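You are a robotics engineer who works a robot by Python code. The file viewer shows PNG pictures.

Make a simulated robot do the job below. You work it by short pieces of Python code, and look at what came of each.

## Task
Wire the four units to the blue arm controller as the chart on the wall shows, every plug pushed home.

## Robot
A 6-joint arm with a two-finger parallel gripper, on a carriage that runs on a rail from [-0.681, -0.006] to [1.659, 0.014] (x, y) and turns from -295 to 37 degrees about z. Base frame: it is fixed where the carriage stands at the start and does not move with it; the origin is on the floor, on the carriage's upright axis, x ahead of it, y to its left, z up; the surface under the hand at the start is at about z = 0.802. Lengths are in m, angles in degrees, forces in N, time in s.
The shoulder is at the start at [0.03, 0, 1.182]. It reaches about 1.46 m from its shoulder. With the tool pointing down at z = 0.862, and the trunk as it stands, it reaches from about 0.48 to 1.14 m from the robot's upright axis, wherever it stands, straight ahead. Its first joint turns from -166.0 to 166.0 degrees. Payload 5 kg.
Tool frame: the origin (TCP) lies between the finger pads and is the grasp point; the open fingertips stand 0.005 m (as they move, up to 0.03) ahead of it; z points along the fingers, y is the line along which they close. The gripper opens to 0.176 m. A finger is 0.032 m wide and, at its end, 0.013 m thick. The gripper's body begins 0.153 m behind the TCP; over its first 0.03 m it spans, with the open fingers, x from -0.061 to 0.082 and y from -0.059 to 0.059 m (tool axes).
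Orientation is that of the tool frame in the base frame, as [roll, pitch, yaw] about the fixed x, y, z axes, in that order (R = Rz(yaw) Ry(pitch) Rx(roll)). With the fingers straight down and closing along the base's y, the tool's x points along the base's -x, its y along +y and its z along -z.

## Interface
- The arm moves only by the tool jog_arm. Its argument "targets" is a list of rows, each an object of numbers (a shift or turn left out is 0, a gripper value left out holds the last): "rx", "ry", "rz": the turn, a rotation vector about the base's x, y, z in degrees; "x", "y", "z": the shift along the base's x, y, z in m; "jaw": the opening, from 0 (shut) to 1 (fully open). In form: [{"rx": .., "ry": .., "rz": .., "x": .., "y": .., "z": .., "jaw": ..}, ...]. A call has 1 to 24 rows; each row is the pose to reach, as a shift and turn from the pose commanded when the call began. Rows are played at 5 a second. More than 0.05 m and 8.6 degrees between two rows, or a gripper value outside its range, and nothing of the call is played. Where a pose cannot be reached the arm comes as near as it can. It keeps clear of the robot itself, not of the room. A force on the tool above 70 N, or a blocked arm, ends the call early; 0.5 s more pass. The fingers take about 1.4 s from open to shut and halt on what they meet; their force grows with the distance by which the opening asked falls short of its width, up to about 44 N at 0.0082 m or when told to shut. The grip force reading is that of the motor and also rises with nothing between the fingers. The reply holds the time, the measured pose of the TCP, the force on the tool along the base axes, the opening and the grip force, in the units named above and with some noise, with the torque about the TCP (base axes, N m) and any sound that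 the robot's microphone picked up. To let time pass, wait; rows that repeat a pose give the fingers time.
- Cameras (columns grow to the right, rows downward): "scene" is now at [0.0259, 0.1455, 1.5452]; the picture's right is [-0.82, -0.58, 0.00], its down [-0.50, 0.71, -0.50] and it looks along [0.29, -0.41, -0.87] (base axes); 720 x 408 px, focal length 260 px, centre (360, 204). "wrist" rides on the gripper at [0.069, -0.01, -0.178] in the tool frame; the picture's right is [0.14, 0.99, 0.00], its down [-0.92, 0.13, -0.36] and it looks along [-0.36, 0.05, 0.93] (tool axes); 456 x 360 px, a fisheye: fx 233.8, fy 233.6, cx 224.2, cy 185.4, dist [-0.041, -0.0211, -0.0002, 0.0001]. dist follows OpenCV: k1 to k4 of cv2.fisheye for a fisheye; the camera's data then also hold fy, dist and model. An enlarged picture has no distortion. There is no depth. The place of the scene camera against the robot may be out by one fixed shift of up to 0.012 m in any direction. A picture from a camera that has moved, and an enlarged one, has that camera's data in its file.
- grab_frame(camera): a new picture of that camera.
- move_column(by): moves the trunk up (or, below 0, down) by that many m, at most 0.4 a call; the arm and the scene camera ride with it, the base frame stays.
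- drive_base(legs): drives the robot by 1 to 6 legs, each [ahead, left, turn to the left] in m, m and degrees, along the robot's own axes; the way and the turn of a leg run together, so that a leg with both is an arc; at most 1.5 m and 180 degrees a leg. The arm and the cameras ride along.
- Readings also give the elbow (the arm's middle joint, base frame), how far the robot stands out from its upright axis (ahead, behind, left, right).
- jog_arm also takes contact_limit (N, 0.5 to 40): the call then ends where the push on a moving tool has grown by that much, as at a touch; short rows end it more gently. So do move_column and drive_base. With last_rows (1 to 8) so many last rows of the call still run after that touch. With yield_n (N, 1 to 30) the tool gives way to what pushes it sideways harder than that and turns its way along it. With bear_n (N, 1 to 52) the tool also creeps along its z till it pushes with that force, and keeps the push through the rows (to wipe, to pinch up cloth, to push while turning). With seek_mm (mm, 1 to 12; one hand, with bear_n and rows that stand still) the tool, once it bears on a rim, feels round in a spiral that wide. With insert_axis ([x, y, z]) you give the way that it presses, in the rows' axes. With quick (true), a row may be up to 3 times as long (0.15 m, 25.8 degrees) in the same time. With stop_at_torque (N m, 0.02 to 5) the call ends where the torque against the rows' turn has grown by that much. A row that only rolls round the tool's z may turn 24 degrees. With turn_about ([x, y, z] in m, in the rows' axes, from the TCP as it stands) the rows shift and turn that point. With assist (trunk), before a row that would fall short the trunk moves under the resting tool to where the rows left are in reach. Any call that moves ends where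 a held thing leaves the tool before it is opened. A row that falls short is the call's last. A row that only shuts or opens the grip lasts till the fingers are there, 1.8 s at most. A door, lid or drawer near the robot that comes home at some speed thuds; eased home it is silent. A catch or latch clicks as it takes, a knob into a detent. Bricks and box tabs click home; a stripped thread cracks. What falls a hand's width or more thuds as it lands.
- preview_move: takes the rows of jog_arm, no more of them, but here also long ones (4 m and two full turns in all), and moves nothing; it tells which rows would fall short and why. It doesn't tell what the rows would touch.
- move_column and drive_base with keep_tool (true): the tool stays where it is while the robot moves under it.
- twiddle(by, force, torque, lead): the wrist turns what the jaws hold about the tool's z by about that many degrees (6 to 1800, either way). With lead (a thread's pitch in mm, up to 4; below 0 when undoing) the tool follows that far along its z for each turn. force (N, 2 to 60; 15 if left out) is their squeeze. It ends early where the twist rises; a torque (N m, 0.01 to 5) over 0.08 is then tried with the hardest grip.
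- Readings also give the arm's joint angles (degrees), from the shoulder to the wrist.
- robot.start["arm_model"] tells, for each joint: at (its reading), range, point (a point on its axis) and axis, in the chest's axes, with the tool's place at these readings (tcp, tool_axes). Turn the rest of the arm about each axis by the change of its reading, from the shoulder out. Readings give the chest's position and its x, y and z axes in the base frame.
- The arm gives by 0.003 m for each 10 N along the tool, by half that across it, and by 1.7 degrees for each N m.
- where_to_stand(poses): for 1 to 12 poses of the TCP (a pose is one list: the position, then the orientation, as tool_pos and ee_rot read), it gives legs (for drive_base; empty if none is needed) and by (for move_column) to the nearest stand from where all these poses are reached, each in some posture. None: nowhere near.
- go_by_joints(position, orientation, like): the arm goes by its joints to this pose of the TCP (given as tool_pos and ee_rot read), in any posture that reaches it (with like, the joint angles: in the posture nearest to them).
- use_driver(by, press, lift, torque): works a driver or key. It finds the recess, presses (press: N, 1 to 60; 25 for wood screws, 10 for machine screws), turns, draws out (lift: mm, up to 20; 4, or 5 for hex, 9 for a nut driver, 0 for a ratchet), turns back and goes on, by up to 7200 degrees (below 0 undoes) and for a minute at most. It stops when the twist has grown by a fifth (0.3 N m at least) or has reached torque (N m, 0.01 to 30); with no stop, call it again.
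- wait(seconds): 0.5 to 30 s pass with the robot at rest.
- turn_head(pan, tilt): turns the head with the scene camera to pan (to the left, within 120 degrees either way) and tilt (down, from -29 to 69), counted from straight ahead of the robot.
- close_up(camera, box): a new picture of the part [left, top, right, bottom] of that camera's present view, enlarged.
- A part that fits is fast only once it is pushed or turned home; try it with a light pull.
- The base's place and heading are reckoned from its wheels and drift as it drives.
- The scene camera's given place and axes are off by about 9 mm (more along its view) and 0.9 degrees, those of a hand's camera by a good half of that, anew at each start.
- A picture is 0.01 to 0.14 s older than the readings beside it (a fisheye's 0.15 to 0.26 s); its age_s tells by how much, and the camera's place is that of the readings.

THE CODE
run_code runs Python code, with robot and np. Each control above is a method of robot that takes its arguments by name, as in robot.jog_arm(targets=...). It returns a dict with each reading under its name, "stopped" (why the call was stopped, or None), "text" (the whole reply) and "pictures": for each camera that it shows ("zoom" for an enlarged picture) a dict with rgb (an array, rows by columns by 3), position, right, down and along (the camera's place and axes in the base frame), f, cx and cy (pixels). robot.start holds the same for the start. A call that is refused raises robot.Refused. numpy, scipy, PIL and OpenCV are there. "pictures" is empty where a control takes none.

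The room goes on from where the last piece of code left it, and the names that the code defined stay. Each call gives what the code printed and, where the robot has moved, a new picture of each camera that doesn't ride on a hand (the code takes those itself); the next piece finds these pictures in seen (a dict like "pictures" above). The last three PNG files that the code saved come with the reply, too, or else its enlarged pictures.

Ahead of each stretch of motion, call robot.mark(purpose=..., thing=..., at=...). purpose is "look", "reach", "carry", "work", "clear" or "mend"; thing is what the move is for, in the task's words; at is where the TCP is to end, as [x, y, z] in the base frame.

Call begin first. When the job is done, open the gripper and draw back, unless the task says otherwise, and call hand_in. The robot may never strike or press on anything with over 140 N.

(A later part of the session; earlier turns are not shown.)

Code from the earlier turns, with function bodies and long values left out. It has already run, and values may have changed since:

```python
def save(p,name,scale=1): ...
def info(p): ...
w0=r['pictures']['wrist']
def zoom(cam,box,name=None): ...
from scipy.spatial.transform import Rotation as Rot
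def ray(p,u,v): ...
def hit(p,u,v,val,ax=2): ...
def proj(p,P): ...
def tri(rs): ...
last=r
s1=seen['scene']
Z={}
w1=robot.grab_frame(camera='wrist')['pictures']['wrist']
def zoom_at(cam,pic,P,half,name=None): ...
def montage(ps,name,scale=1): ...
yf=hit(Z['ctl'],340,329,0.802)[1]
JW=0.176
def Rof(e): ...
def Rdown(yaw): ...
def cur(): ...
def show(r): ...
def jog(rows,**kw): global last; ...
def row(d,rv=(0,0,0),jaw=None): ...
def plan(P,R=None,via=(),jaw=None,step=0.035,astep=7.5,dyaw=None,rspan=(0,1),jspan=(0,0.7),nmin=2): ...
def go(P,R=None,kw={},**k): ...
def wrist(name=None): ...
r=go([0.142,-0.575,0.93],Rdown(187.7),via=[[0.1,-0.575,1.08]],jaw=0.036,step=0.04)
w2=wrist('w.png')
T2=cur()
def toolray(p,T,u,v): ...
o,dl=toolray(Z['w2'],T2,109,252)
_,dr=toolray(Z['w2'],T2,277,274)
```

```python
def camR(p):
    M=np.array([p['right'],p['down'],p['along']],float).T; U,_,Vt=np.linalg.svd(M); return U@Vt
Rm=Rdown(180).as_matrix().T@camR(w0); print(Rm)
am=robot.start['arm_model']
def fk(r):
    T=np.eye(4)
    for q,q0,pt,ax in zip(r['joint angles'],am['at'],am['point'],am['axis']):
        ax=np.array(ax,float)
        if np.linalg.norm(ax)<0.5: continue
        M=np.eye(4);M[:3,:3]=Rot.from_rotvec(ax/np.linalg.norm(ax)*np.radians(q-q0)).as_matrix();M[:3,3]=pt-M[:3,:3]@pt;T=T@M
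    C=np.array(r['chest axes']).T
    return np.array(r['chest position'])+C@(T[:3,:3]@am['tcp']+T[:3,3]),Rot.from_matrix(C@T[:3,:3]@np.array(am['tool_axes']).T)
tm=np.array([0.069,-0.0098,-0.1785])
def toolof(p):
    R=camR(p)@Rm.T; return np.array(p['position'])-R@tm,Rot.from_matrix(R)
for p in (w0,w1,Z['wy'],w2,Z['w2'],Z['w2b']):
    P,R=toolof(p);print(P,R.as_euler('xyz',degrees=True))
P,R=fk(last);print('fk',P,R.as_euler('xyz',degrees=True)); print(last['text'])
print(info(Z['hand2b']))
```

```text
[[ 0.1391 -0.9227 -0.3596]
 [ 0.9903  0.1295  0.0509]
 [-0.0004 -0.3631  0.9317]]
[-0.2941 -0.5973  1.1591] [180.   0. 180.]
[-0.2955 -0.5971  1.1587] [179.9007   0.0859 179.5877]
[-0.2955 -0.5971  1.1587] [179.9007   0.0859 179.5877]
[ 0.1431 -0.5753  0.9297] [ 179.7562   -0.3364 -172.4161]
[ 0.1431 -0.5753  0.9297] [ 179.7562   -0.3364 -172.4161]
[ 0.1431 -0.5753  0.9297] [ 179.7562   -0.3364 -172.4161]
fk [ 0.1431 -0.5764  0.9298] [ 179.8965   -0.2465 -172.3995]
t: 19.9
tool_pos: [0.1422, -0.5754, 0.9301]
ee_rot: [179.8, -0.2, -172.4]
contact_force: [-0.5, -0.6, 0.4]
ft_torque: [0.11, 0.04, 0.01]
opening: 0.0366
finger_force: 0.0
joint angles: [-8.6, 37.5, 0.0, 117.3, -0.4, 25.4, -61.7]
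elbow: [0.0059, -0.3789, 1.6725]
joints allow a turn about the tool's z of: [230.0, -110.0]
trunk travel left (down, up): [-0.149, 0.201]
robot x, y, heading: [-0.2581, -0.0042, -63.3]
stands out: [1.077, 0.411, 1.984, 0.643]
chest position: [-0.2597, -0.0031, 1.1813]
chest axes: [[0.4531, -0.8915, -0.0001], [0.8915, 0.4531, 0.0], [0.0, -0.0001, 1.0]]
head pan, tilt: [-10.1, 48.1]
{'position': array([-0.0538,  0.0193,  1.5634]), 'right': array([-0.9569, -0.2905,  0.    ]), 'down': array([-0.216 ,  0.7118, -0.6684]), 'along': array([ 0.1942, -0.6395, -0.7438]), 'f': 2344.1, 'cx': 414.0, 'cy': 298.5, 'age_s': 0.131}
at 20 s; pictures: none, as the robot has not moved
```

```python
from scipy.optimize import least_squares
CAL=dict(w=np.zeros(6),s=np.zeros(6))
def kind(p): return 's' if p['position'][2]>1.45 else 'w'
def fix(p,cal=None):
    c=(cal or CAL)[kind(p)]; R=camR(p); q={k:v for k,v in p.items()}
    q['position']=np.array(p['position'])+R@c[:3]; R2=R@Rot.from_rotvec(c[3:]).as_matrix()
    q['right'],q['down'],q['along']=R2.T; return q
OBS=[]
def ob(name,*a,s=0.0005):
    for k,u,v in a: OBS.append((name,k,u,v,s))
ob('ytip1',('w2',157,305),('wy',181,266),('yel',393,130),('hand2b',278,380))
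ob('ytail1',('w2',178,145),('wy',179,168),('yel',488,141),s=0.001)
ob('ytail2',('w2',310,163),('wy',282,167),('yel',475,202),s=0.001)
ob('ctabM',('w2ctl',269,193),('w1ctl',273,203),('ctl',350,353),('hand2b',694,277))
ob('ctabP',('w2ctl',253,317),('w1ctl',271,246),('ctl',301,344),('hand2b',640,267))
ob('ptabM',('w2pow',283,141),('left',456,379),('hand2b',214,180))
ob('ptabP',('w2pow',268,247),('left',404,371),('hand2b',162,172))
ob('POWER',('w2pow',122.5,275),('left',433,291),('hand2b',190,95),s=0.0003)
ob('C',('w2ctl',121,313),('ctl',290,263),('hand2b',629,182),('w1ctl',226,311),s=0.0003)
ob('D',('ctl',384,282),('w1ctl',229,233));ob('E',('ctl',479,300),('w1ctl',232.5,150));ob('F',('ctl',576,319),('w1ctl',235.5,63))
ob('STOP',('right',178,230),('w1stop',214,229));ob('REC',('right',491,291),('w1rec',214.5,238))
ob('stabM',('right',181,317),('w1stop',270,172));ob('stabP',('right',127,306),('w1stop',268,230))
ob('rtabM',('right',489,378),('w1rec',267,204));ob('rtabP',('right',432,367),('w1rec',264,266))
ob('btip1',('w2b',88,225),('wb',148,224),('b',329,55),s=0.001);ob('btip2',('w2b',166,299),('wb',223,263),('b',190,180),s=0.001)
def perp(p,u,v,P):
    o,d=ray(p,u,v); e=P-o; e=e-(e@d)*d; a=np.cross(p['down'],d);a/=np.linalg.norm(a);b=np.cross(d,a); return np.array([e@a,e@b])
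# finger parameters: pad half width, tip z, upper pad half width, y, z, knuckles
F0=np.array([0.015,0.03,0.016,0.0183,-0.06,0.019,0.03,-0.01,0.019,0.03,-0.06,0.012]);FS=np.array([0.001,0.001,0.001,0.001,0.03,0.005,0.01,0.03,0.005,0.01,0.03,0.0015])
def fobs(f):
    a,zt,b,c,zu,k1,m1,z1,k2,m2,z2,th=f;h=0.0183
    L=lambda u,v:('w2L',u/1.6,v/1.6);R=lambda u,v:('w2R',u/1.6-456,v/1.6)
    return [(L(505,63),(a,-h,zt)),(L(485,265),(-a,-h,zt)),(R(902,66),(a,h,zt)),(R(868,260),(-a,h,zt)),
     (L(402,350),(b,-c,zu)),(L(372,652),(-b,-c,zu)),(R(1022,366),(b,c,zu)),(R(960,652),(-b,c,zu)),
     (L(319,137),(k1,-m1,z1)),(R(1087,180),(k1,m1,z1)),(L(195,330),(k2,-m2,z2)),(R(1217,394),(k2,m2,z2)),(('hand2b',317,300),(0,h+th,zt))]
LM={}
def ba(verbose=True):
    global FP
    names=sorted({o[0] for o in OBS}); T=toolof(w2)
    for n in names:
        if n not in LM: LM[n]=tri([ray(fix(Z[k]),u,v) for m,k,u,v,s in OBS if m==n])[0]
    x0=np.r_[CAL['w'],CAL['s'],F0,np.concatenate([LM[n] for n in names])]
    keys={o[1] for o in OBS}|{'w2L','w2R','hand2b'}
    def res(x):
        cal=dict(w=x[:6],s=x[6:12]);f=x[12:24];P=dict(zip(names,x[24:].reshape(-1,3)));fx={k:fix(Z[k],cal) for k in keys}
        r=[perp(fx[k],u,v,P[n])/s for n,k,u,v,s in OBS]
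        r+=[perp(fx[k],u,v,T[0]+T[1].apply(q))/0.0006 for (k,u,v),q in fobs(f)]
        r+=[x[:3]/0.004,x[3:6]/0.008,x[6:9]/0.01,x[9:12]/0.015,(f-F0)/FS]
        return np.concatenate(r)
    S=least_squares(res,x0,x_scale=1e-3,loss='soft_l1',f_scale=2);x=S.x
    CAL['w']=x[:6];CAL['s']=x[6:12];FP=x[12:24];LM.update(zip(names,x[24:].reshape(-1,3)))
    sd=np.sqrt(np.diag(np.linalg.inv(S.jac.T@S.jac)))
    print('w',x[:3],np.degrees(x[3:6]),sd[:3]);print('s',x[6:9],np.degrees(x[9:12]));print('f',FP,'rms',np.sqrt(np.mean(S.fun**2)))
    if verbose:
        for i,n in enumerate(names): print(n,LM[n],sd[24+3*i:27+3*i])
    for o,e in zip(OBS+[a for a,b in fobs(FP)],S.fun[:2*(len(OBS)+13)].reshape(-1,2)):
        if np.linalg.norm(e)>2: print('  res',o,e)
ba()
```

```text
w [ 0.0009 -0.0062 -0.0038] [-0.0192 -0.3968  0.3852] [0.0005 0.0006 0.002 ]
s [ 0.0077 -0.0029 -0.0076] [-0.2477  0.56    0.5563]
f [ 0.0153  0.0302  0.0156  0.0209 -0.0602  0.0168  0.0363 -0.0132  0.0175  0.037  -0.0649  0.0131] rms 0.5540038194220774
C [ 0.0473 -0.7003  0.8374] [0.0008 0.0007 0.002 ]
D [ 0.0034 -0.7004  0.8376] [0.0009 0.0009 0.0021]
E [-0.0406 -0.7006  0.838 ] [0.0009 0.0009 0.0021]
F [-0.0847 -0.7009  0.8384] [0.0009 0.001  0.0021]
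POWER [ 0.2511 -0.6987  0.8372] [0.0014 0.0008 0.0026]
REC [-0.3301 -0.7034  0.8383] [0.0009 0.0014 0.0027]
STOP [-0.1999 -0.7021  0.8385] [0.0009 0.0011 0.0023]
btip1 [ 0.1792 -0.3298  0.8112] [0.001  0.0009 0.0024]
btip2 [ 0.1967 -0.2937  0.811 ] [0.001  0.001  0.0025]
ctabM [ 0.0127 -0.6874  0.7992] [0.0008 0.0009 0.0021]
ctabP [ 0.0368 -0.6867  0.7995] [0.0008 0.0008 0.0022]
ptabM [ 0.2376 -0.685   0.7991] [0.0014 0.001  0.003 ]
ptabP [ 0.2634 -0.6856  0.7967] [0.0016 0.001  0.0031]
rtabM [-0.3425 -0.6907  0.7985] [0.001  0.0015 0.0027]
rtabP [-0.3186 -0.6902  0.7985] [0.001  0.0014 0.0026]
stabM [-0.2121 -0.689   0.7982] [0.0009 0.0013 0.0023]
stabP [-0.1884 -0.6882  0.7989] [0.0009 0.0012 0.0023]
ytail1 [ 0.1195 -0.583   0.8031] [0.001  0.0009 0.0024]
ytail2 [ 0.1145 -0.5423  0.8025] [0.001  0.0009 0.0023]
ytip1 [ 0.1704 -0.5766  0.8029] [0.0008 0.0006 0.0022]
at 20 s; pictures: none, as the robot has not moved
```

```python
def snap():
    global W,TP
    W=wrist(); TP=toolof(W); last['_T']=TP; print('tool',TP[0],TP[1].as_euler('xyz',degrees=True)); return W
def cur():
    if '_T' in last: return last['_T'][0].copy(),last['_T'][1]
    return np.array(last['tool_pos'],float),Rof(last['ee_rot'])
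def wz(key,P,half): Z[key]=zoom_at('wrist',fix(W),P,half); return Z[key]
def sz(key,P,half): Z[key]=zoom_at('scene',fix(s1),P,half); return Z[key]
snap()
go([0.1352,-0.5812,0.853],Rdown(187.6),via=[[0.1352,-0.5812,0.89]],jaw=0.028,step=0.025)
snap(); w3=W
wz('w3',[0.145,-0.58,0.803],35); wz('w3ctl',[0.03,-0.695,0.815],28); wz('w3pow',[0.251,-0.69,0.815],28)
montage([Z['w3'],Z['w3ctl'],Z['w3pow']],'z0.png')
wz('w3b',[0.168,-0.305,0.808],25); sz('s3',[0.14,-0.57,0.82],35)
montage([Z['w3b'],Z['s3']],'z1.png')
for k,ns in dict(w3=['ytip1','ytail1'],w3ctl=['C','ctabM','ctabP'],w3pow=['POWER','ptabM','ptabP'],w3b=['btip1','btip2']).items():
    for n in ns: print(k,n,proj(fix(Z[k]),LM[n]))
```

```text
tool [ 0.1431 -0.5753  0.9297] [ 179.7562   -0.3364 -172.4161]
rows 6
t 21.5 pos [0.135, -0.5804, 0.8544] rot [-179.7, 0.2, -172.5] F [-0.2, 0.5, 0.1] T [0.02, 0.04, -0.01] open 0.0272 ff 0.0  
   > joints allow a turn about the tool's z of: [230.0, -110.0]
tool [ 0.1338 -0.5805  0.8539] [-179.6797    0.0929 -172.4793]
w3 ytip1 [208.0748 369.2924]
w3 ytail1 [250.1509  82.1249]
w3ctl C [170.465  333.2737]
w3ctl ctabM [338.9477 206.3888]
w3ctl ctabP [327.0117 336.2683]
w3pow POWER [151.6111 270.9169]
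w3pow ptabM [319.6329 118.2386]
w3pow ptabP [310.9836 207.4551]
w3b btip1 [100.8046 218.8826]
w3b btip2 [166.159  281.1494]
at 22 s; pictures: scene, z0.png, z1.png
```

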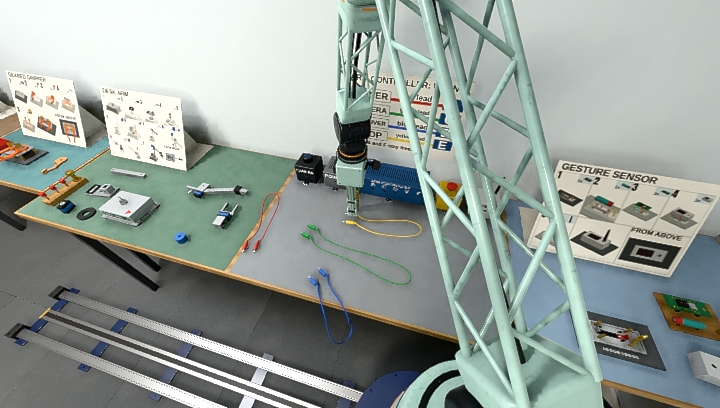

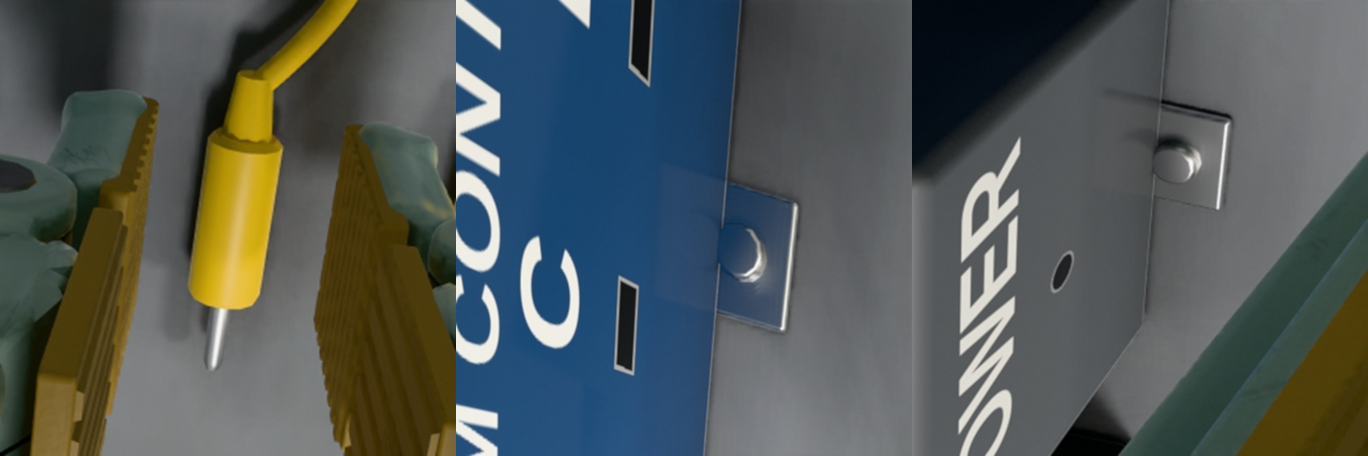

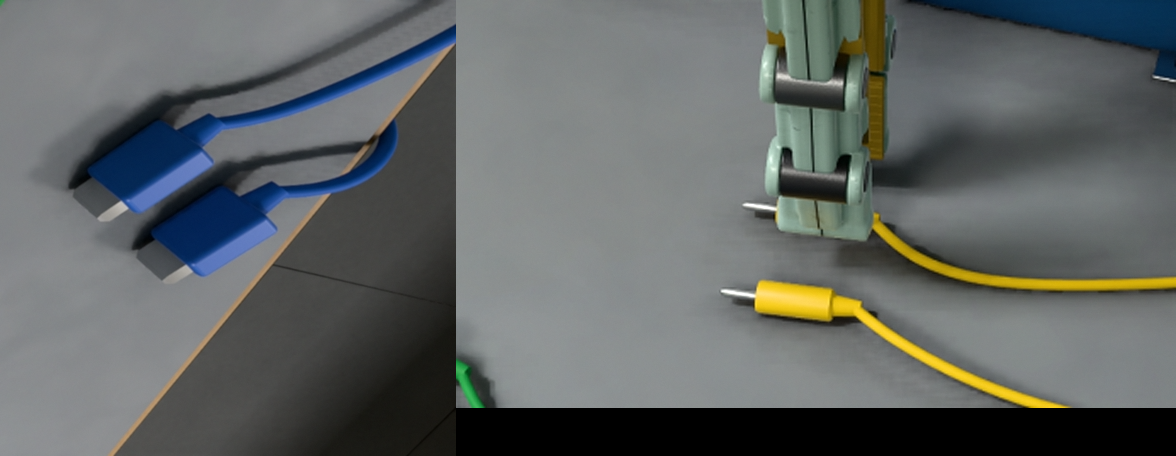

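```python
ob('ytip1',('w3',210.5,370));ob('ytail1',('w3',252,80),s=0.001)
ob('C',('w3ctl',170.5,325.5),s=0.0003);ob('ctabM',('w3ctl',342,203));ob('ctabP',('w3ctl',329,333))
ob('POWER',('w3pow',150.5,272),s=0.0003);ob('ptabM',('w3pow',319,116));ob('ptabP',('w3pow',309,209))
ob('btip1',('w3b',103,220),s=0.001);ob('btip2',('w3b',168,282),s=0.001)
ba()
tip=hit(fix(Z['w3']),210.5,370,LM['ytip1'][2]);tail=hit(fix(Z['w3']),252,80,LM['ytip1'][2]);d=(tip-tail)/np.linalg.norm(tip-tail)
ang=np.degrees(np.arctan2(d[1],d[0]));G=tip-d*0.0355;print(tip,tail,ang,G)
print('front',hit(fix(Z['w3']),189,289,tip[2]),hit(fix(Z['w3']),259,296,tip[2]))
```

```text
w [ 0.0007 -0.0062 -0.0033] [-0.0217 -0.3216  0.4479] [0.0003 0.0005 0.002 ]
s [ 0.0076 -0.0031 -0.007 ] [-0.2785  0.5718  0.634 ]
f [ 0.0152  0.0302  0.0155  0.0208 -0.06    0.0169  0.0361 -0.0134  0.0172  0.037  -0.0642  0.0133] rms 0.5953419279401927
C [ 0.047  -0.6999  0.8372] [0.0007 0.0005 0.0019]
D [ 0.0032 -0.6999  0.8373] [0.0008 0.0007 0.0021]
E [-0.0408 -0.7001  0.8377] [0.0008 0.0007 0.0021]
F [-0.0848 -0.7004  0.8381] [0.0008 0.0008 0.0021]
POWER [ 0.2506 -0.6983  0.8373] [0.0011 0.0006 0.0022]
REC [-0.3301 -0.7028  0.8376] [0.0009 0.001  0.0026]
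STOP [-0.1999 -0.7015  0.838 ] [0.0008 0.0009 0.0022]
btip1 [ 0.1793 -0.3297  0.8115] [0.0009 0.0008 0.0022]
btip2 [ 0.1968 -0.2936  0.8113] [0.0009 0.0009 0.0022]
ctabM [ 0.0125 -0.6867  0.7991] [0.0008 0.0006 0.0021]
ctabP [ 0.0365 -0.6862  0.7994] [0.0008 0.0006 0.0021]
ptabM [ 0.2373 -0.6849  0.7988] [0.0012 0.0007 0.0025]
ptabP [ 0.263  -0.6852  0.7969] [0.0013 0.0007 0.0025]
rtabM [-0.3424 -0.69    0.7978] [0.0009 0.0011 0.0026]
rtabP [-0.3185 -0.6896  0.7979] [0.0009 0.0011 0.0025]
stabM [-0.2121 -0.6884  0.7977] [0.0009 0.0009 0.0023]
stabP [-0.1884 -0.6876  0.7985] [0.0009 0.0009 0.0023]
ytail1 [ 0.1194 -0.5827  0.8029] [0.0009 0.0006 0.0023]
ytail2 [ 0.1145 -0.5421  0.8024] [0.0009 0.0007 0.0023]
ytip1 [ 0.1703 -0.5763  0.8029] [0.0007 0.0004 0.002 ]
  res ('C', 'w3ctl', 170.5, 325.5, 0.0003) [0.218  2.5926]
[ 0.1704 -0.5761  0.8029] [ 0.1192 -0.5826  0.8029] 7.2937989414232005 [ 0.1352 -0.5806  0.8029]
front [ 0.1568 -0.5834  0.8029] [ 0.1549 -0.5717  0.8029]
at 22 s; pictures: none, as the robot has not moved
```

```python
p,R=cur()
rows=[row([0.0011,0.0,-0.010],[0,0,-0.2]),row([0.0011,0,-0.018],[0,0,-0.2])]+[row([0.0011,0,-0.018-0.0015*i],[0,0,-0.2]) for i in range(1,10)]
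r=jog(rows,contact_limit=3)
snap();wz('t',[0.145,-0.58,0.803],35);sz('t2',[0.14,-0.57,0.82],35);montage([Z['t'],Z['t2']],'z0.png')
```

```text
t 23.8 pos [0.1352, -0.5799, 0.8314] rot [-179.7, 0.2, -172.5] F [1.0, -0.2, 0.7] T [-0.01, 0.03, -0.02] open 0.0272 ff 0.1 STOP stopped in row 7: the force on the tool changed by as much as was asked; the commanded pose now lies on the row's line, as far along as the tool got
   > joints allow a turn about the tool's z of: [230.0, -110.0]
   > stopped in row 7: the force on the tool changed by as much as was asked; the commanded pose now lies on the row's line, as far along as the tool got
tool [ 0.1366 -0.581   0.8297] [-179.7924    0.2126 -172.3675]
at 24 s; pictures: scene, z0.png
```

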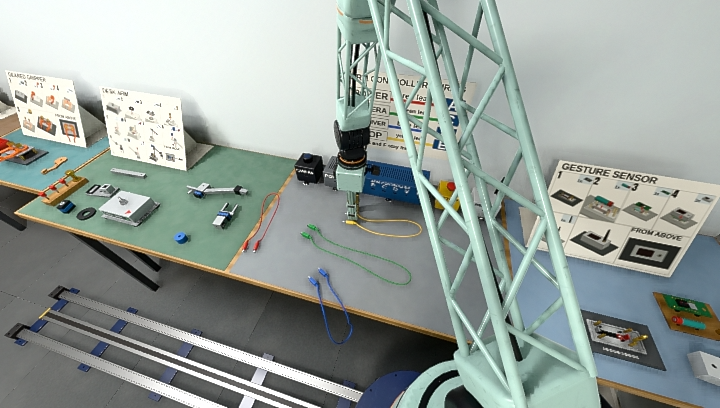

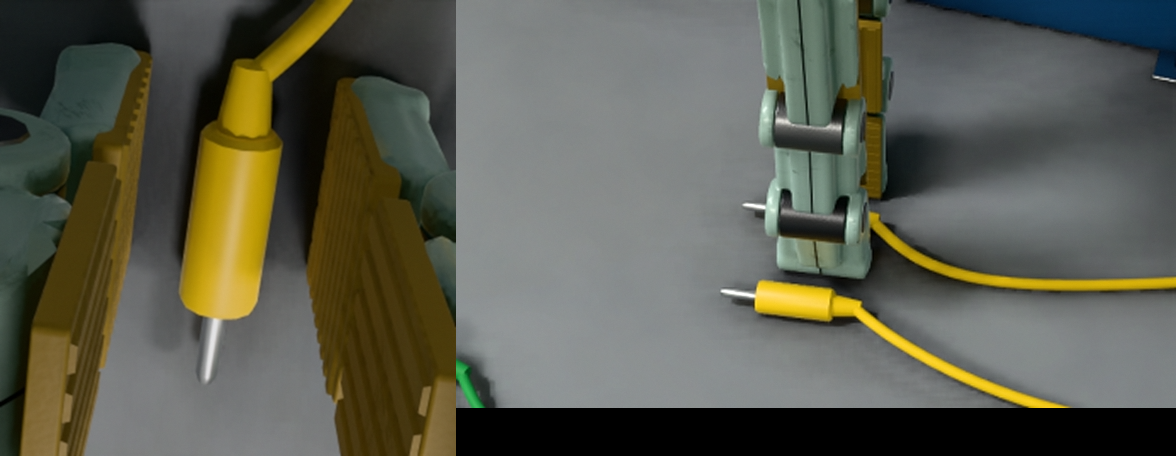

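```python
Z['w4']=Z['t'];Z['s4']=Z['t2']
print(proj(fix(Z['w4']),LM['ytip1']),proj(fix(Z['w4']),LM['ytail1']))
print(hit(fix(Z['w4']),205,383,0.8029),hit(fix(Z['w4']),250,70,0.8029))
def tray(p,u,v): return toolray(fix(p),toolof(p),u,v)
def thit(p,u,v,zt):
    o,d=tray(p,u,v); return o+d*(zt-o[2])/d[2]
for zt in (0.024,0.0268):
    print(zt,'tip',thit(Z['w4'],205,383,zt),'front',thit(Z['w4'],179,293,zt),thit(Z['w4'],258,302,zt),'tail',thit(Z['w4'],250,70,zt))
P,R=fk(last);print('fk',P,R.as_euler('xyz',degrees=True))
```

```text
[205.8726 375.9335] [253.3058  61.7836]
[ 0.1715 -0.5761  0.8029] [ 0.1207 -0.5828  0.8029]
0.024 tip [-0.0335  0.0001  0.024 ] front [-0.0189 -0.0056  0.024 ] [-0.0188  0.0063  0.024 ] tail [0.0169 0.0003 0.024 ]
0.0268 tip [-0.035   0.0003  0.0268] front [-0.0202 -0.0055  0.0268] [-0.0201  0.0066  0.0268] tail [0.0161 0.0004 0.0268]
fk [ 0.1353 -0.581   0.8308] [-179.7715    0.2078 -172.35  ]
at 24 s; pictures: none, as the robot has not moved
```

```python
d=[-0.0018,-0.0002,0.0013]
r=jog([row(d,jaw=0.02),row(d,jaw=0),row(d,jaw=0)])
snap();wz('w5',[0.145,-0.58,0.803],35);sz('s5',[0.14,-0.57,0.82],35);montage([Z['w5'],Z['s5']],'z0.png')
P,R=fk(last);print('fk',P,R.as_euler('xyz',degrees=True))
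```

```text
t 24.6 pos [0.1332, -0.5812, 0.8317] rot [-179.7, 0.2, -172.5] F [0.3, -0.3, 0.7] T [-0.01, -0.01, 0.0] open 0.0118 ff 43.4  
   > mean force: [-0.27, -0.26, -0.28]
   > joints allow a turn about the tool's z of: [230.0, -110.0]
tool [ 0.1338 -0.5811  0.8311] [-179.6959    0.1659 -172.3164]
fk [ 0.133  -0.5817  0.8317] [-179.7711    0.2074 -172.45  ]
at 25 s; pictures: scene, z0.png
```

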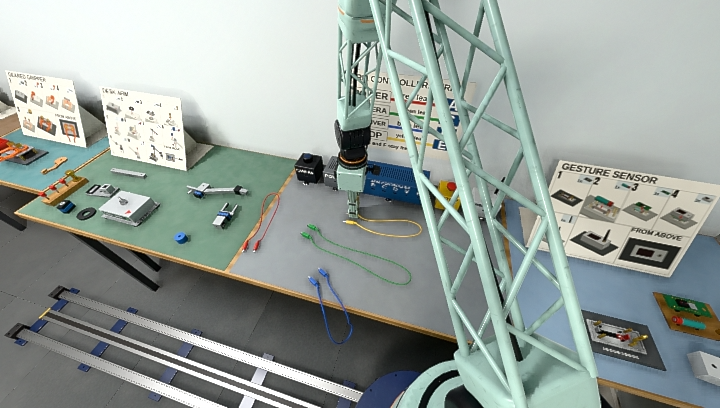

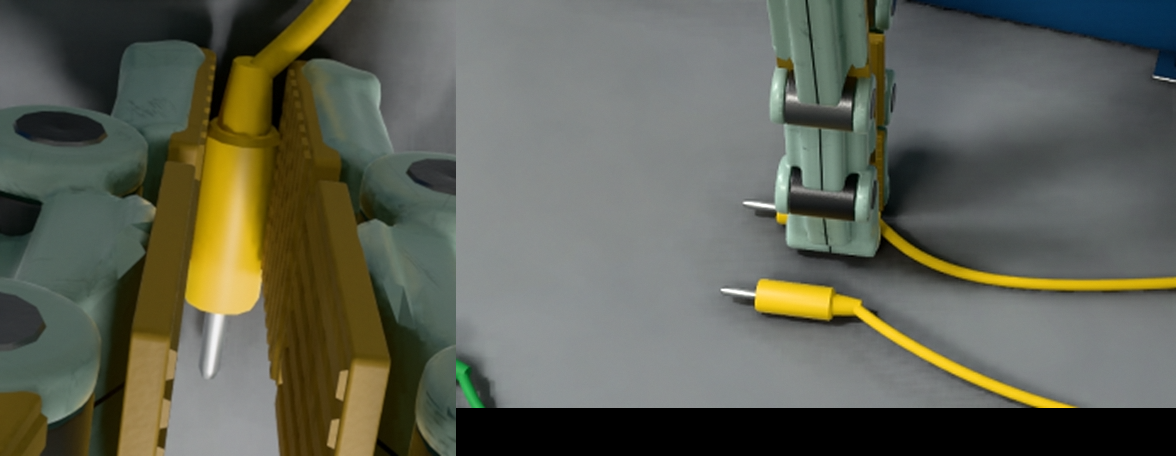

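```python
VC={}   # per-stop correction of the noisy pose reading
VP={}   # its prior
def vid(p): return tuple(np.round(p['position'],4))
def fix(p,cal=None,vc=None):
    c=(cal or CAL)[kind(p)]; R=camR(p); q=dict(p); pos=np.array(p['position'],float)
    v=(VC if vc is None else vc).get(vid(p))
    if v is not None: pos=pos+v[:3]; R=Rot.from_rotvec(v[3:]).as_matrix()@R
    q['position']=pos+R@c[:3]; R2=R@Rot.from_rotvec(c[3:]).as_matrix()
    q['right'],q['down'],q['along']=R2.T; return q
def toolfix(p,vc=None):
    R=camR(p);pos=np.array(p['position'],float);v=(VC if vc is None else vc).get(vid(p))
    if v is not None: pos=pos+v[:3]; R=Rot.from_rotvec(v[3:]).as_matrix()@R
    R=R@Rm.T; return pos-R@tm,Rot.from_matrix(R)
def tray(p,u,v): return toolray(fix(p),toolfix(p),u,v)
def snap():
    global W,TP
    W=wrist(); a=toolof(W); b=fk(last); c=(np.array(last['tool_pos']),Rof(last['ee_rot']))
    P=(a[0]+b[0]+c[0])/3; R=Rot.concatenate([a[1],b[1],c[1]]).mean()
    v=np.r_[P+R.apply(tm)-W['position'],(R*a[1].inv()).as_rotvec()]; VP[vid(W)]=v; VC[vid(W)]=v.copy()
    TP=(P,R); last['_T']=TP; print('tool',P,R.as_euler('xyz',degrees=True),'spread',np.ptp([a[0],b[0],c[0]],axis=0)); return W
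snap()
def ba(verbose=True):
    global FP
    from scipy.sparse import lil_matrix
    names=sorted({o[0] for o in OBS})
    for n in names:
        if n not in LM: LM[n]=tri([ray(fix(Z[k]),u,v) for m,k,u,v,s in OBS if m==n])[0]
    keys={o[1] for o in OBS}|{'w2L','w2R','hand2b'}
    vs=sorted({vid(Z[k]) for k in keys if kind(Z[k])=='w'}); nv=len(vs)
    vp=np.array([VP.get(v,np.zeros(6)) for v in vs]); vsd=np.array([[0.0004]*3+[0.0009]*3 if v in VP else [0.0007]*3+[0.0013]*3 for v in vs])
    x0=np.r_[CAL['w'],CAL['s'],FP,np.concatenate([VC.get(v,np.zeros(6)) for v in vs]),np.concatenate([LM[n] for n in names])]; i0=24+6*nv
    def res(x):
        cal=dict(w=x[:6],s=x[6:12]);f=x[12:24];V=x[24:i0].reshape(-1,6);vc=dict(zip(vs,V));P=dict(zip(names,x[i0:].reshape(-1,3)));fx={k:fix(Z[k],cal,vc) for k in keys};T=toolfix(w2,vc)
        r=[perp(fx[k],u,v,P[n])/s for n,k,u,v,s in OBS]
        r+=[perp(fx[k],u,v,T[0]+T[1].apply(q))/0.0006 for (k,u,v),q in fobs(f)]
        r+=[x[:3]/0.004,x[3:6]/0.008,x[6:9]/0.01,x[9:12]/0.015,(f-F0)/FS,((V-vp)/vsd).ravel(),[(P['ytip1'][2]-(0.8306-f[1]+0.006))/0.0005]]
        return np.concatenate(r)
    S=least_squares(res,x0,x_scale=1e-3,loss='soft_l1',f_scale=2,max_nfev=8);x=S.x
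    CAL['w']=x[:6];CAL['s']=x[6:12];FP=x[12:24];LM.update(zip(names,x[i0:].reshape(-1,3)));VC.update(zip(vs,x[24:i0].reshape(-1,6)))
    sd=np.sqrt(np.diag(np.linalg.inv(S.jac.T@S.jac)))
    print('w',x[:3],np.degrees(x[3:6]),sd[:3]);print('s',x[6:9],np.degrees(x[9:12]));print('f',FP,'rms',np.sqrt(np.mean(S.fun**2)))
    for i,n in enumerate(names):
        if verbose or n.isupper(): print(n,LM[n],sd[i0+3*i:i0+3+3*i])
    for o,e in zip(OBS+[a for a,b in fobs(FP)],S.fun[:2*(len(OBS)+13)].reshape(-1,2)):
        if np.linalg.norm(e)>2: print('  res',o,e)
def perp(p,u,v,P):
    q=P-p['position']; z=q@p['along']; x=(u-p['cx'])/p['f']; y=(v-p['cy'])/p['f']
    e=np.array([q@p['right']-x*z,q@p['down']-y*z]); r2=x*x+y*y
    if r2>1e-9: n=np.array([x,y])/np.sqrt(r2); e=e-n*(e@n)*(1-1/np.sqrt(1+r2))
    return e
ob('ytip1',('w4',205,383))
import time;t0=time.time();ba();print(time.time()-t0)
zt=TP[0][2]-LM['ytip1'][2]
TIP=thit(Z['w5'],207.5,378,zt);print('tip',TIP,'front',thit(Z['w5'],186,291,zt),thit(Z['w5'],261,297,zt),'tail',thit(Z['w5'],251,67,zt))
```

```text
tool [ 0.1333 -0.5813  0.8315] [-179.7223    0.1911 -172.4221] spread [0.0008 0.0005 0.0006]
w [ 0.0007 -0.0062 -0.0053] [-0.0253 -0.3157  0.3654] [0.0005 0.0007 0.0014]
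s [ 0.0055 -0.0004 -0.0057] [-0.0186  0.7321  0.614 ]
f [ 0.0154  0.0302  0.0156  0.021  -0.0608  0.0169  0.0365 -0.0136  0.0174  0.0373 -0.0652  0.012 ] rms 0.5205739886021247
C [ 0.0465 -0.6998  0.8402] [0.0007 0.0007 0.0014]
D [ 0.0029 -0.7     0.8402] [0.0009 0.0009 0.0016]
E [-0.041  -0.7002  0.8404] [0.0009 0.0009 0.0016]
F [-0.0849 -0.7005  0.8407] [0.0009 0.001  0.0017]
POWER [ 0.2491 -0.6977  0.8409] [0.0012 0.0009 0.0016]
REC [-0.3299 -0.7032  0.8398] [0.0011 0.0015 0.0025]
STOP [-0.1999 -0.7018  0.8404] [0.001  0.0012 0.002 ]
btip1 [ 0.1782 -0.3303  0.8142] [0.0011 0.0011 0.0017]
btip2 [ 0.1957 -0.2942  0.8141] [0.0012 0.0012 0.0017]
ctabM [ 0.0121 -0.6869  0.802 ] [0.0008 0.0008 0.0015]
ctabP [ 0.0361 -0.6862  0.8024] [0.0008 0.0008 0.0014]
ptabM [ 0.2357 -0.6843  0.8027] [0.0012 0.001  0.0019]
ptabP [ 0.2613 -0.6847  0.8008] [0.0013 0.001  0.0019]
rtabM [-0.3422 -0.6904  0.8002] [0.0011 0.0016 0.0026]
rtabP [-0.3183 -0.69    0.8003] [0.0011 0.0015 0.0024]
stabM [-0.212  -0.6887  0.8003] [0.001  0.0013 0.002 ]
stabP [-0.1884 -0.6879  0.8011] [0.001  0.0012 0.002 ]
ytail1 [ 0.1187 -0.5828  0.806 ] [0.0009 0.0008 0.0018]
ytail2 [ 0.1136 -0.5422  0.8054] [0.001  0.0009 0.0018]
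ytip1 [ 0.1693 -0.5764  0.8062] [0.0007 0.0006 0.0011]
0.9346792697906494
tip [-0.0361 -0.0002  0.0253] front [-0.0216 -0.0053  0.0253] [-0.0211  0.0062  0.0253] tail [ 0.0151 -0.0003  0.0253]
at 25 s; pictures: none, as the robot has not moved
```

```python
RI=Rdown(90.5); AX=RI.apply([-1,0,0]); print(AX)
def tcp_for(S,tip,gap,R=None): return np.array(S)-AX*gap-(R or RI).apply(tip)
P=tcp_for(LM['STOP'],TIP,0.012);print(P)
robot.mark(purpose='carry',thing='yellow lead, first plug to STOP',at=P.tolist())
p,_=cur()
go(P,RI,via=[p+[0,0,0.13],P+[0,0.11,0.03]],rspan=(0.12,0.85))
snap();wz('w6',LM['STOP']+[0,0.005,-0.005],42);sz('s6',LM['STOP']+[0,0.02,0],35);montage([Z['w6'],Z['s6']],'z0.png',1.3);save(W,'w.png',2)
for n in ('STOP','stabM','stabP'):print(n,proj(fix(Z['w6']),LM[n])*1.3)
```

```text
[ 0.0087 -1.      0.    ]
[-0.2001 -0.6536  0.8657]
rows 21
t 29.3 pos [-0.1985, -0.654, 0.8662] rot [179.9, -0.1, 90.5] F [-0.2, -0.4, -0.9] T [-0.05, 0.02, 0.01] open 0.0118 ff 43.9  
   > joints allow a turn about the tool's z of: [170.0, -170.0]
tool [-0.1993 -0.6538  0.8657] [179.924   -0.1332  90.5265] spread [0.0017 0.0011 0.0011]
STOP [296.4388 327.61  ]
stabM [242.7151 132.1324]
stabP [379.0182 147.5535]
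at 29 s; pictures: scene, z0.png, w.png
```

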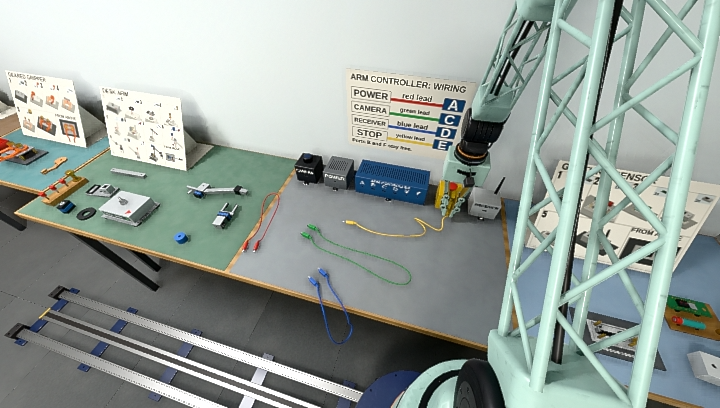

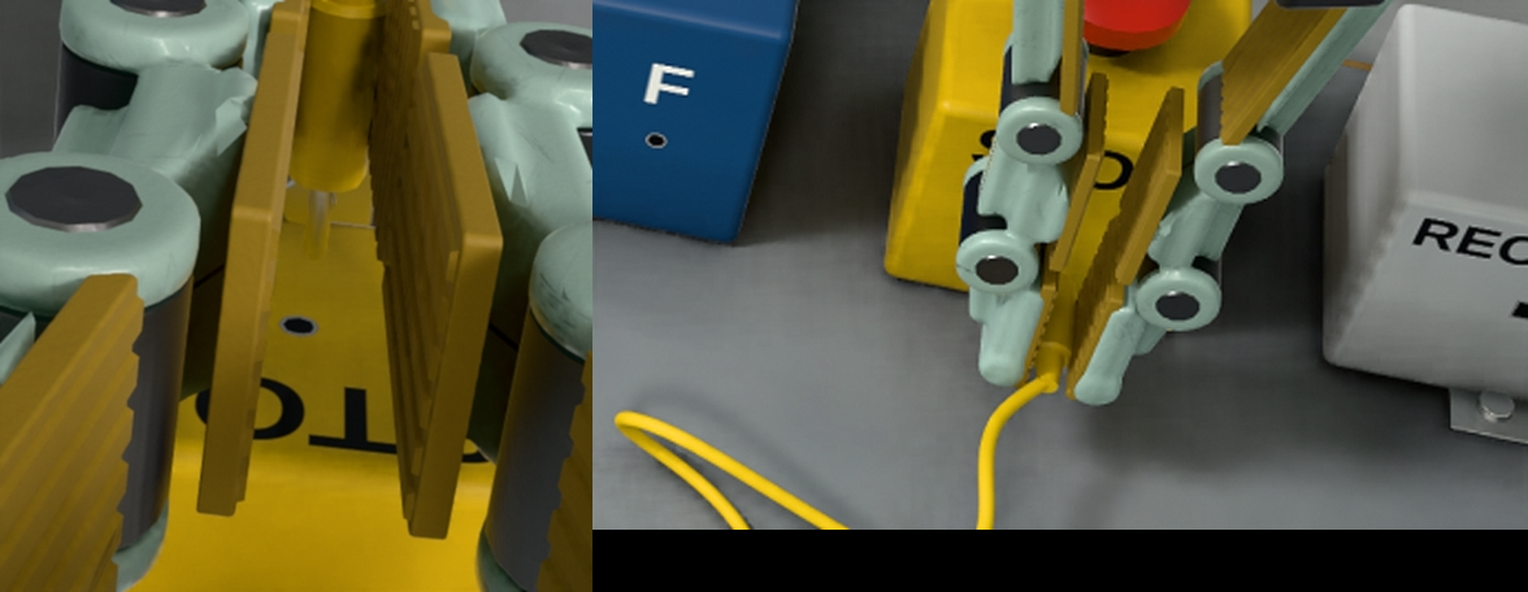

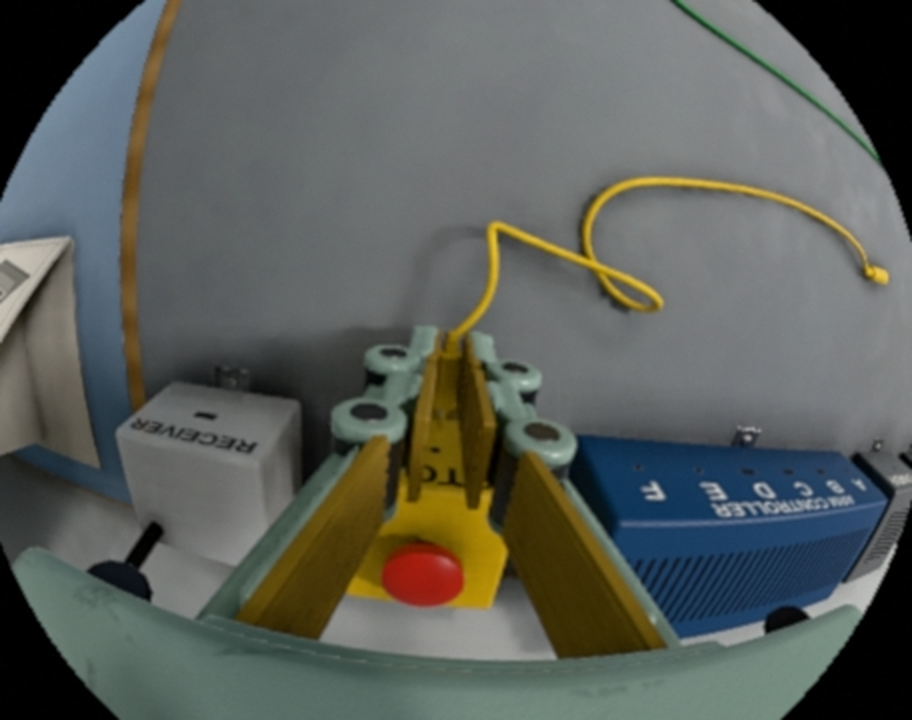

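```python
wz('w6rec',LM['REC']+[0,0.003,-0.015],30);wz('w6ef',(LM['E']+LM['F'])/2,30);wz('w6cd',LM['C']+[0,0,-0.005],32)
montage([Z['w6rec'],Z['w6ef'],Z['w6cd']],'z0.png')
for k,ns in dict(w6rec=['REC','rtabM','rtabP'],w6ef=['E','F'],w6cd=['C','D','ctabM','ctabP']).items():
    for n in ns: print(k,n,proj(fix(Z[k]),LM[n]))
def tz(key,q,half): return wz(key,TP[0]+TP[1].apply(q),half)
def tproj(p,q): T=toolfix(p); return proj(fix(p),T[0]+T[1].apply(q))
tz('w6tip',TIP,22);print(tproj(Z['w6tip'],TIP)*2);save(Z['w6tip'],'z1.png',2)
```

```text
w6rec REC [213.1551 268.3239]
w6rec rtabM [251.688  121.3545]
w6rec rtabP [365.5297 134.4568]
w6ef E [297.3472 217.8197]
w6ef F [ 92.2656 194.3466]
w6cd C [178.5839 202.6146]
w6cd D [ 71.7983 189.6785]
w6cd ctabM [ 40.6752 113.6877]
w6cd ctabP [ 94.3003 119.6965]
[453.7507 442.8654]
at 29 s; pictures: z0.png, z1.png
```

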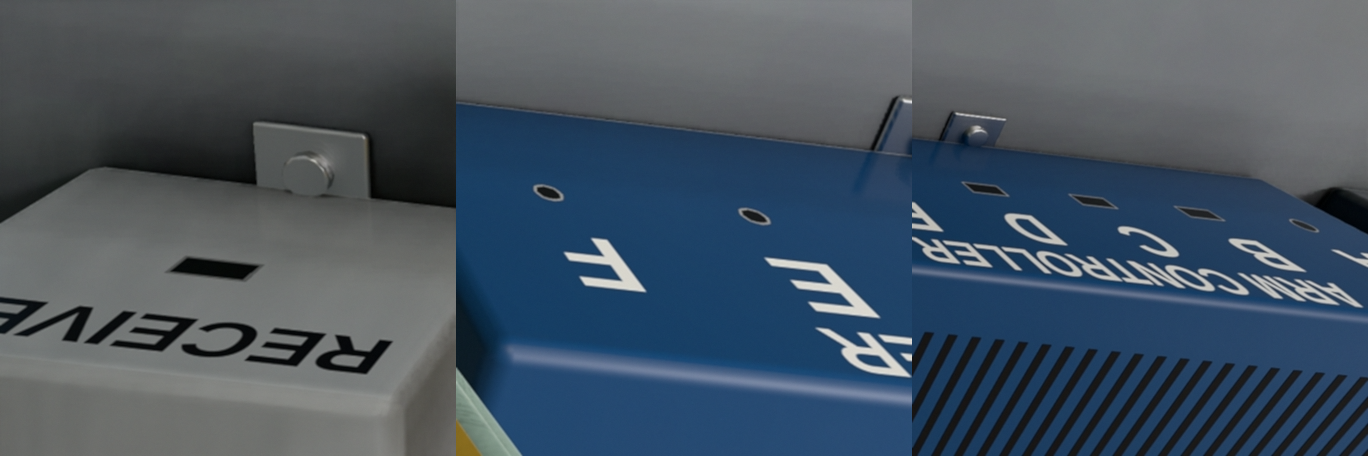

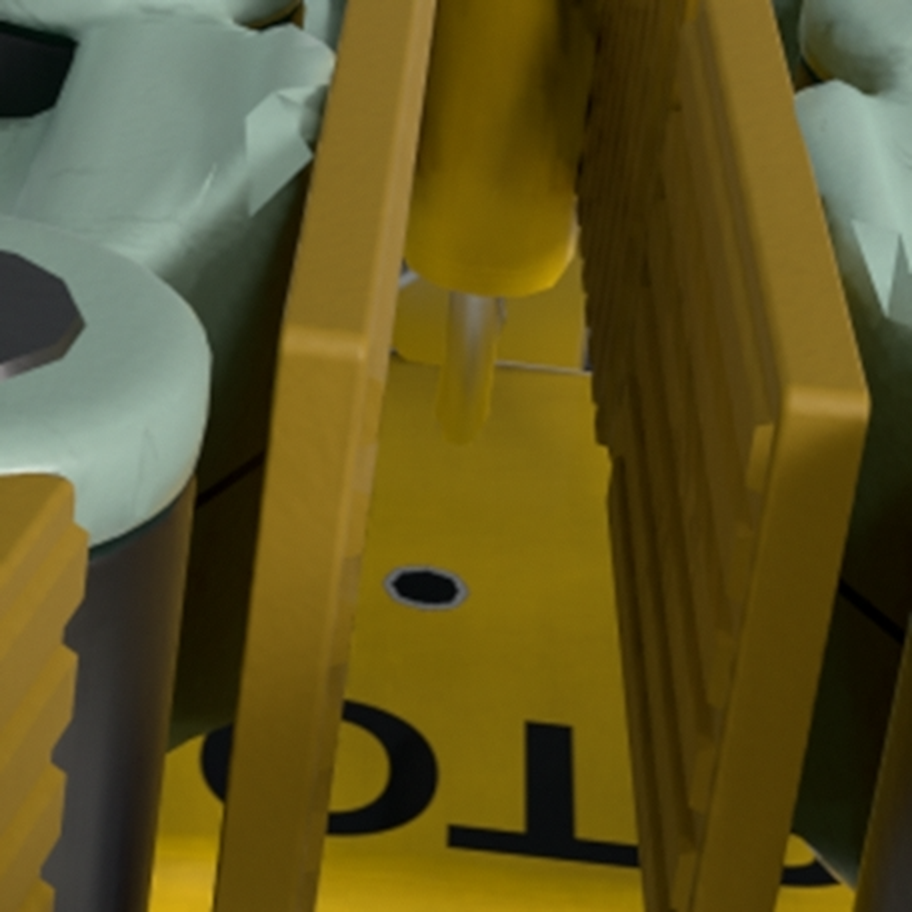

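```python
ob('STOP',('w6tip',213,294),s=0.0002);ob('REC',('w6rec',215,268.5),s=0.0003);ob('rtabM',('w6rec',253,121));ob('rtabP',('w6rec',368,135))
ob('E',('w6ef',298.5,216.5),s=0.0003);ob('F',('w6ef',92,192.5),('s6',656/1.3-456,141/1.3),s=0.0003)
ob('C',('w6cd',181,201.5),s=0.0003);ob('D',('w6cd',73,189),s=0.0003);ob('ctabM',('w6cd',41,112));ob('ctabP',('w6cd',95,118))
ob('B',('w6cd',287.5,214),('ctl',198,245),('hand2b',531,162.5));ob('A',('w6cd',392,226),('ctl',107,227),('hand2b',435,143.5))
ba(False)
TIP=thit(Z['w6tip'],229.5,222,0.8315-LM['ytip1'][2]);print(TIP)
def intool(P): T=toolfix(W); return T[1].inv().apply(P-T[0])
print(intool(LM['STOP']),intool(LM['STOP'])-TIP)
```

```text
w [ 0.0007 -0.0062 -0.005 ] [-0.0422 -0.3165  0.4047] [0.0004 0.0007 0.0012]
s [ 0.0059 -0.0017 -0.0054] [-0.0996  0.7022  0.6248]
f [ 0.0153  0.0302  0.0156  0.021  -0.0607  0.0169  0.0364 -0.0137  0.0174  0.0373 -0.065   0.0119] rms 0.4980897306530692
A [ 0.1344 -0.6987  0.8405] [0.0008 0.0009 0.0014]
B [ 0.0906 -0.699   0.8404] [0.0007 0.0008 0.0014]
C [ 0.0466 -0.6995  0.8402] [0.0006 0.0005 0.0012]
D [ 0.003  -0.6999  0.8401] [0.0007 0.0006 0.0013]
E [-0.0409 -0.7002  0.8402] [0.0006 0.0006 0.0014]
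F [-0.085  -0.7005  0.8401] [0.0005 0.0006 0.0013]
POWER [ 0.2492 -0.6977  0.8406] [0.0011 0.0009 0.0015]
REC [-0.3296 -0.7031  0.8396] [0.0007 0.0008 0.0016]
STOP [-0.1996 -0.7016  0.8403] [0.0005 0.0007 0.0016]
[-0.0362  0.0001  0.0253]
[-0.0478 -0.0007  0.0253] [-0.0116 -0.0009  0.    ]
at 29 s; pictures: none, as the robot has not moved
```

```python
def slide(off,gap,depth,lim=6,st=0.002):
    off=np.array(off,float); ds=[gap*0.4,gap-0.003]+list(np.arange(gap-0.001,gap+depth+1e-6,st))
    return jog([row(off+AX*d) for d in ds],contact_limit=lim)
robot.mark(purpose='work',thing='yellow plug into STOP',at=tcp_for(LM['STOP'],TIP,-0.015).tolist())
r=slide([-0.0009,0,0],0.0116,0.017)
snap();tz('t',TIP+[0.01,0,0],35);sz('t2',LM['STOP']+[0,0.02,0],35);montage([Z['t'],Z['t2']],'z0.png',1.3);print(intool(LM['STOP'])-TIP)
```

```text
t 31.9 pos [-0.2013, -0.6739, 0.867] rot [179.8, -0.3, 90.5] F [-0.2, 0.2, 0.1] T [0.05, -0.04, 0.0] open 0.0118 ff 43.6 STOP stopped in row 11: the force on the tool changed by as much as was asked; the commanded pose now lies on the row's line, as far along as the tool got
   > joints allow a turn about the tool's z of: [170.0, -170.0]
   > stopped in row 11: the force on the tool changed by as much as was asked; the commanded pose now lies on the row's line, as far along as the tool got
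tool [-0.2011 -0.6741  0.8663] [179.8467  -0.3965  90.4886] spread [0.0007 0.0006 0.0017]
[0.0085 0.001  0.0005]
at 32 s; pictures: scene, z0.png
```

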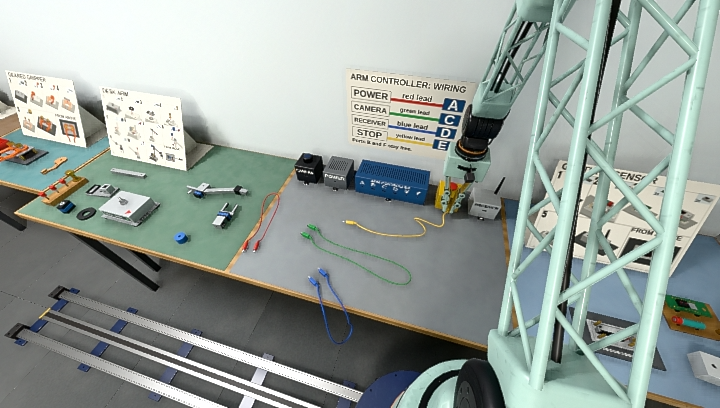

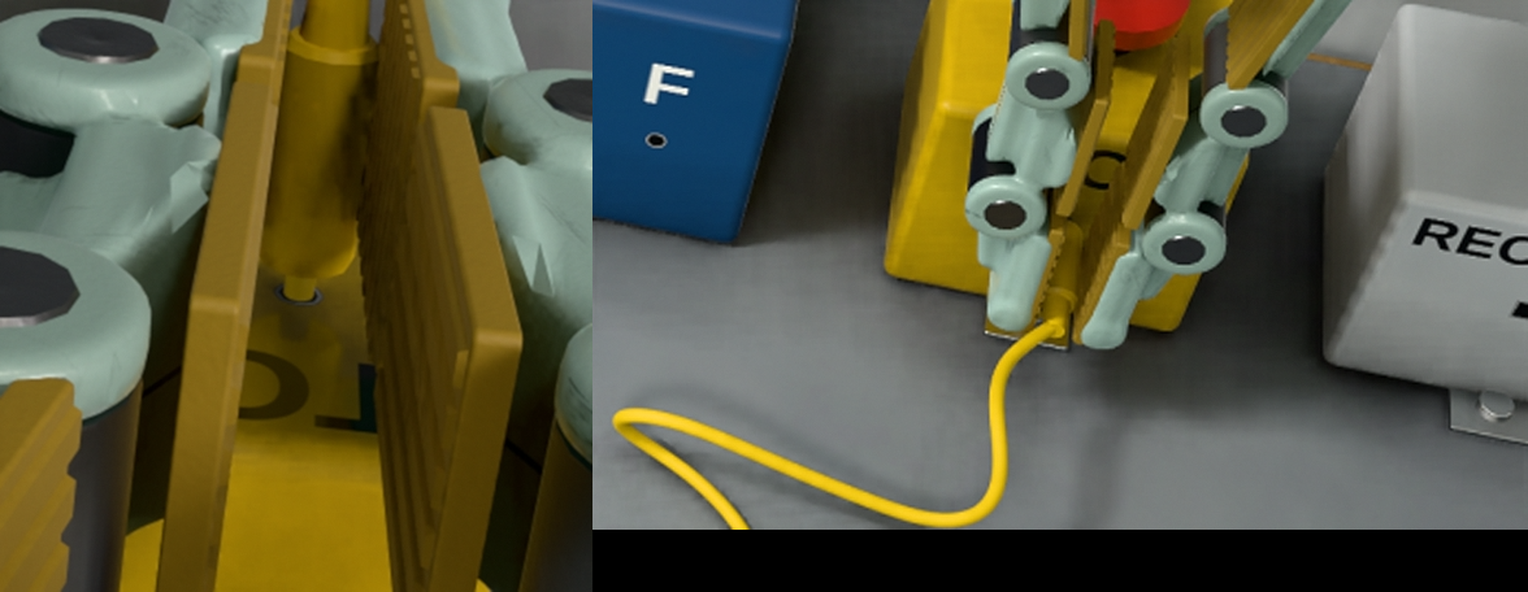

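```python
r=jog([row(AX*d) for d in np.arange(0.0015,0.0106,0.0015)],contact_limit=25)
snap();tz('t',TIP+[0.01,0,0],35);sz('t2',LM['STOP']+[0,0.02,0],35);montage([Z['t'],Z['t2']],'z0.png',1.3);print(intool(LM['STOP'])-TIP)
```

```text
t 33.6 pos [-0.2006, -0.6788, 0.867] rot [179.9, -0.9, 90.5] F [0.2, 11.4, 1.3] T [0.29, 0.0, -0.02] open 0.0118 ff 43.1  
   > joints allow a turn about the tool's z of: [170.0, -170.0]
   > heard: snap
tool [-0.2002 -0.6798  0.8663] [179.9005  -0.9235  90.4664] spread [0.001  0.0018 0.001 ]
[0.014  0.0002 0.0004]
at 34 s; pictures: scene, z0.png
```

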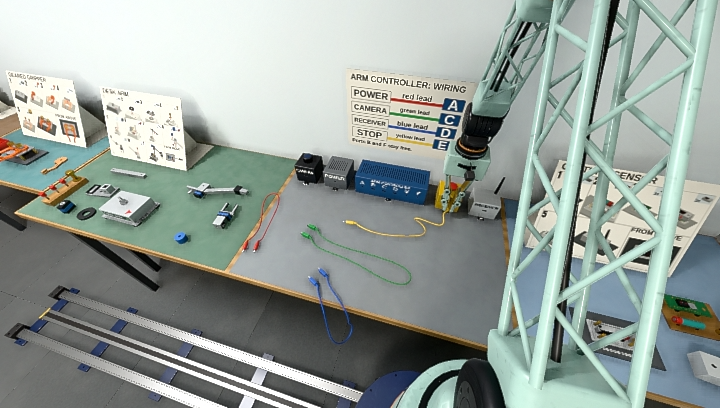

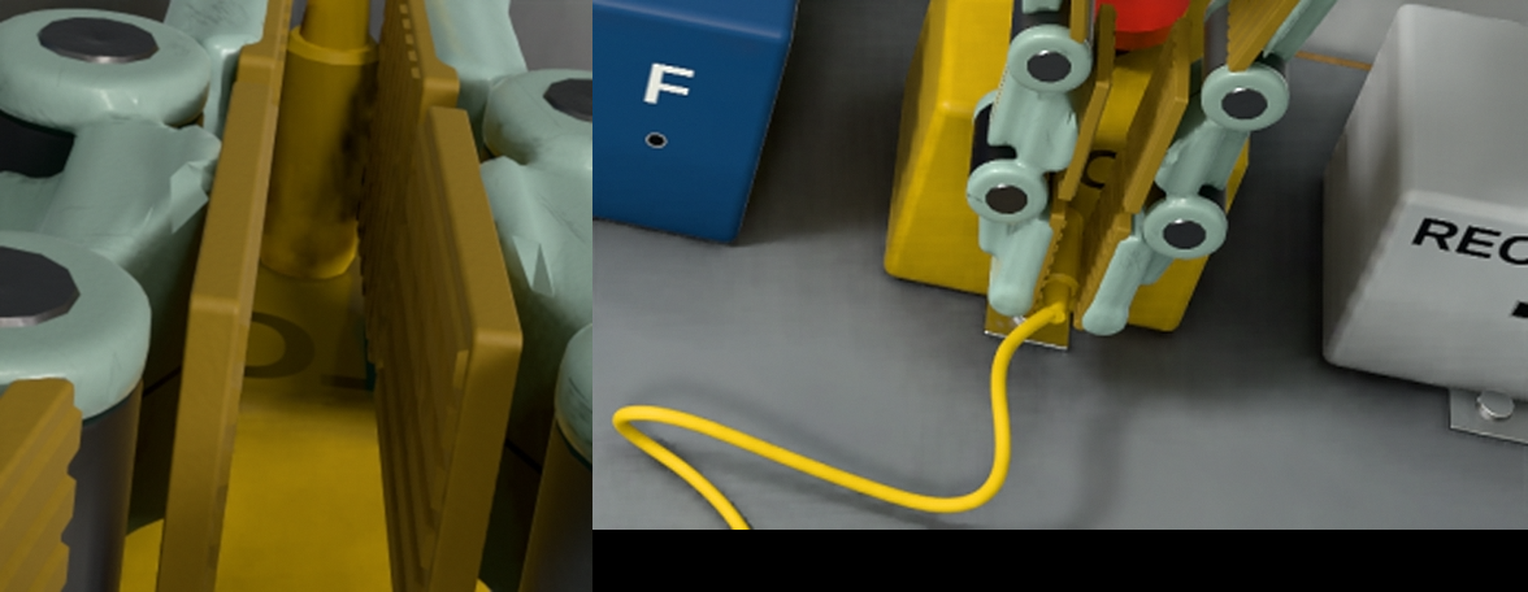

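```python
r=jog([row(-AX*d) for d in (0.0025,0.005,0.005,0.005)])
snap();tz('t',TIP+[0.01,0,0],22);save(Z['t'],'z0.png',1.3);print(intool(LM['STOP'])-TIP)
```

```text
t 34.5 pos [-0.2006, -0.6785, 0.8666] rot [180.0, -0.2, 90.6] F [-0.2, 0.4, -0.8] T [0.06, 0.13, -0.05] open 0.0118 ff 43.6  
   > mean force: [0.15, 0.54, -0.33]
   > joints allow a turn about the tool's z of: [170.0, -170.0]
tool [-0.2009 -0.6792  0.8665] [179.979   -0.2968  90.4817] spread [0.0008 0.0012 0.0008]
[0.0136 0.0009 0.0009]
at 35 s; pictures: scene, z0.png
```

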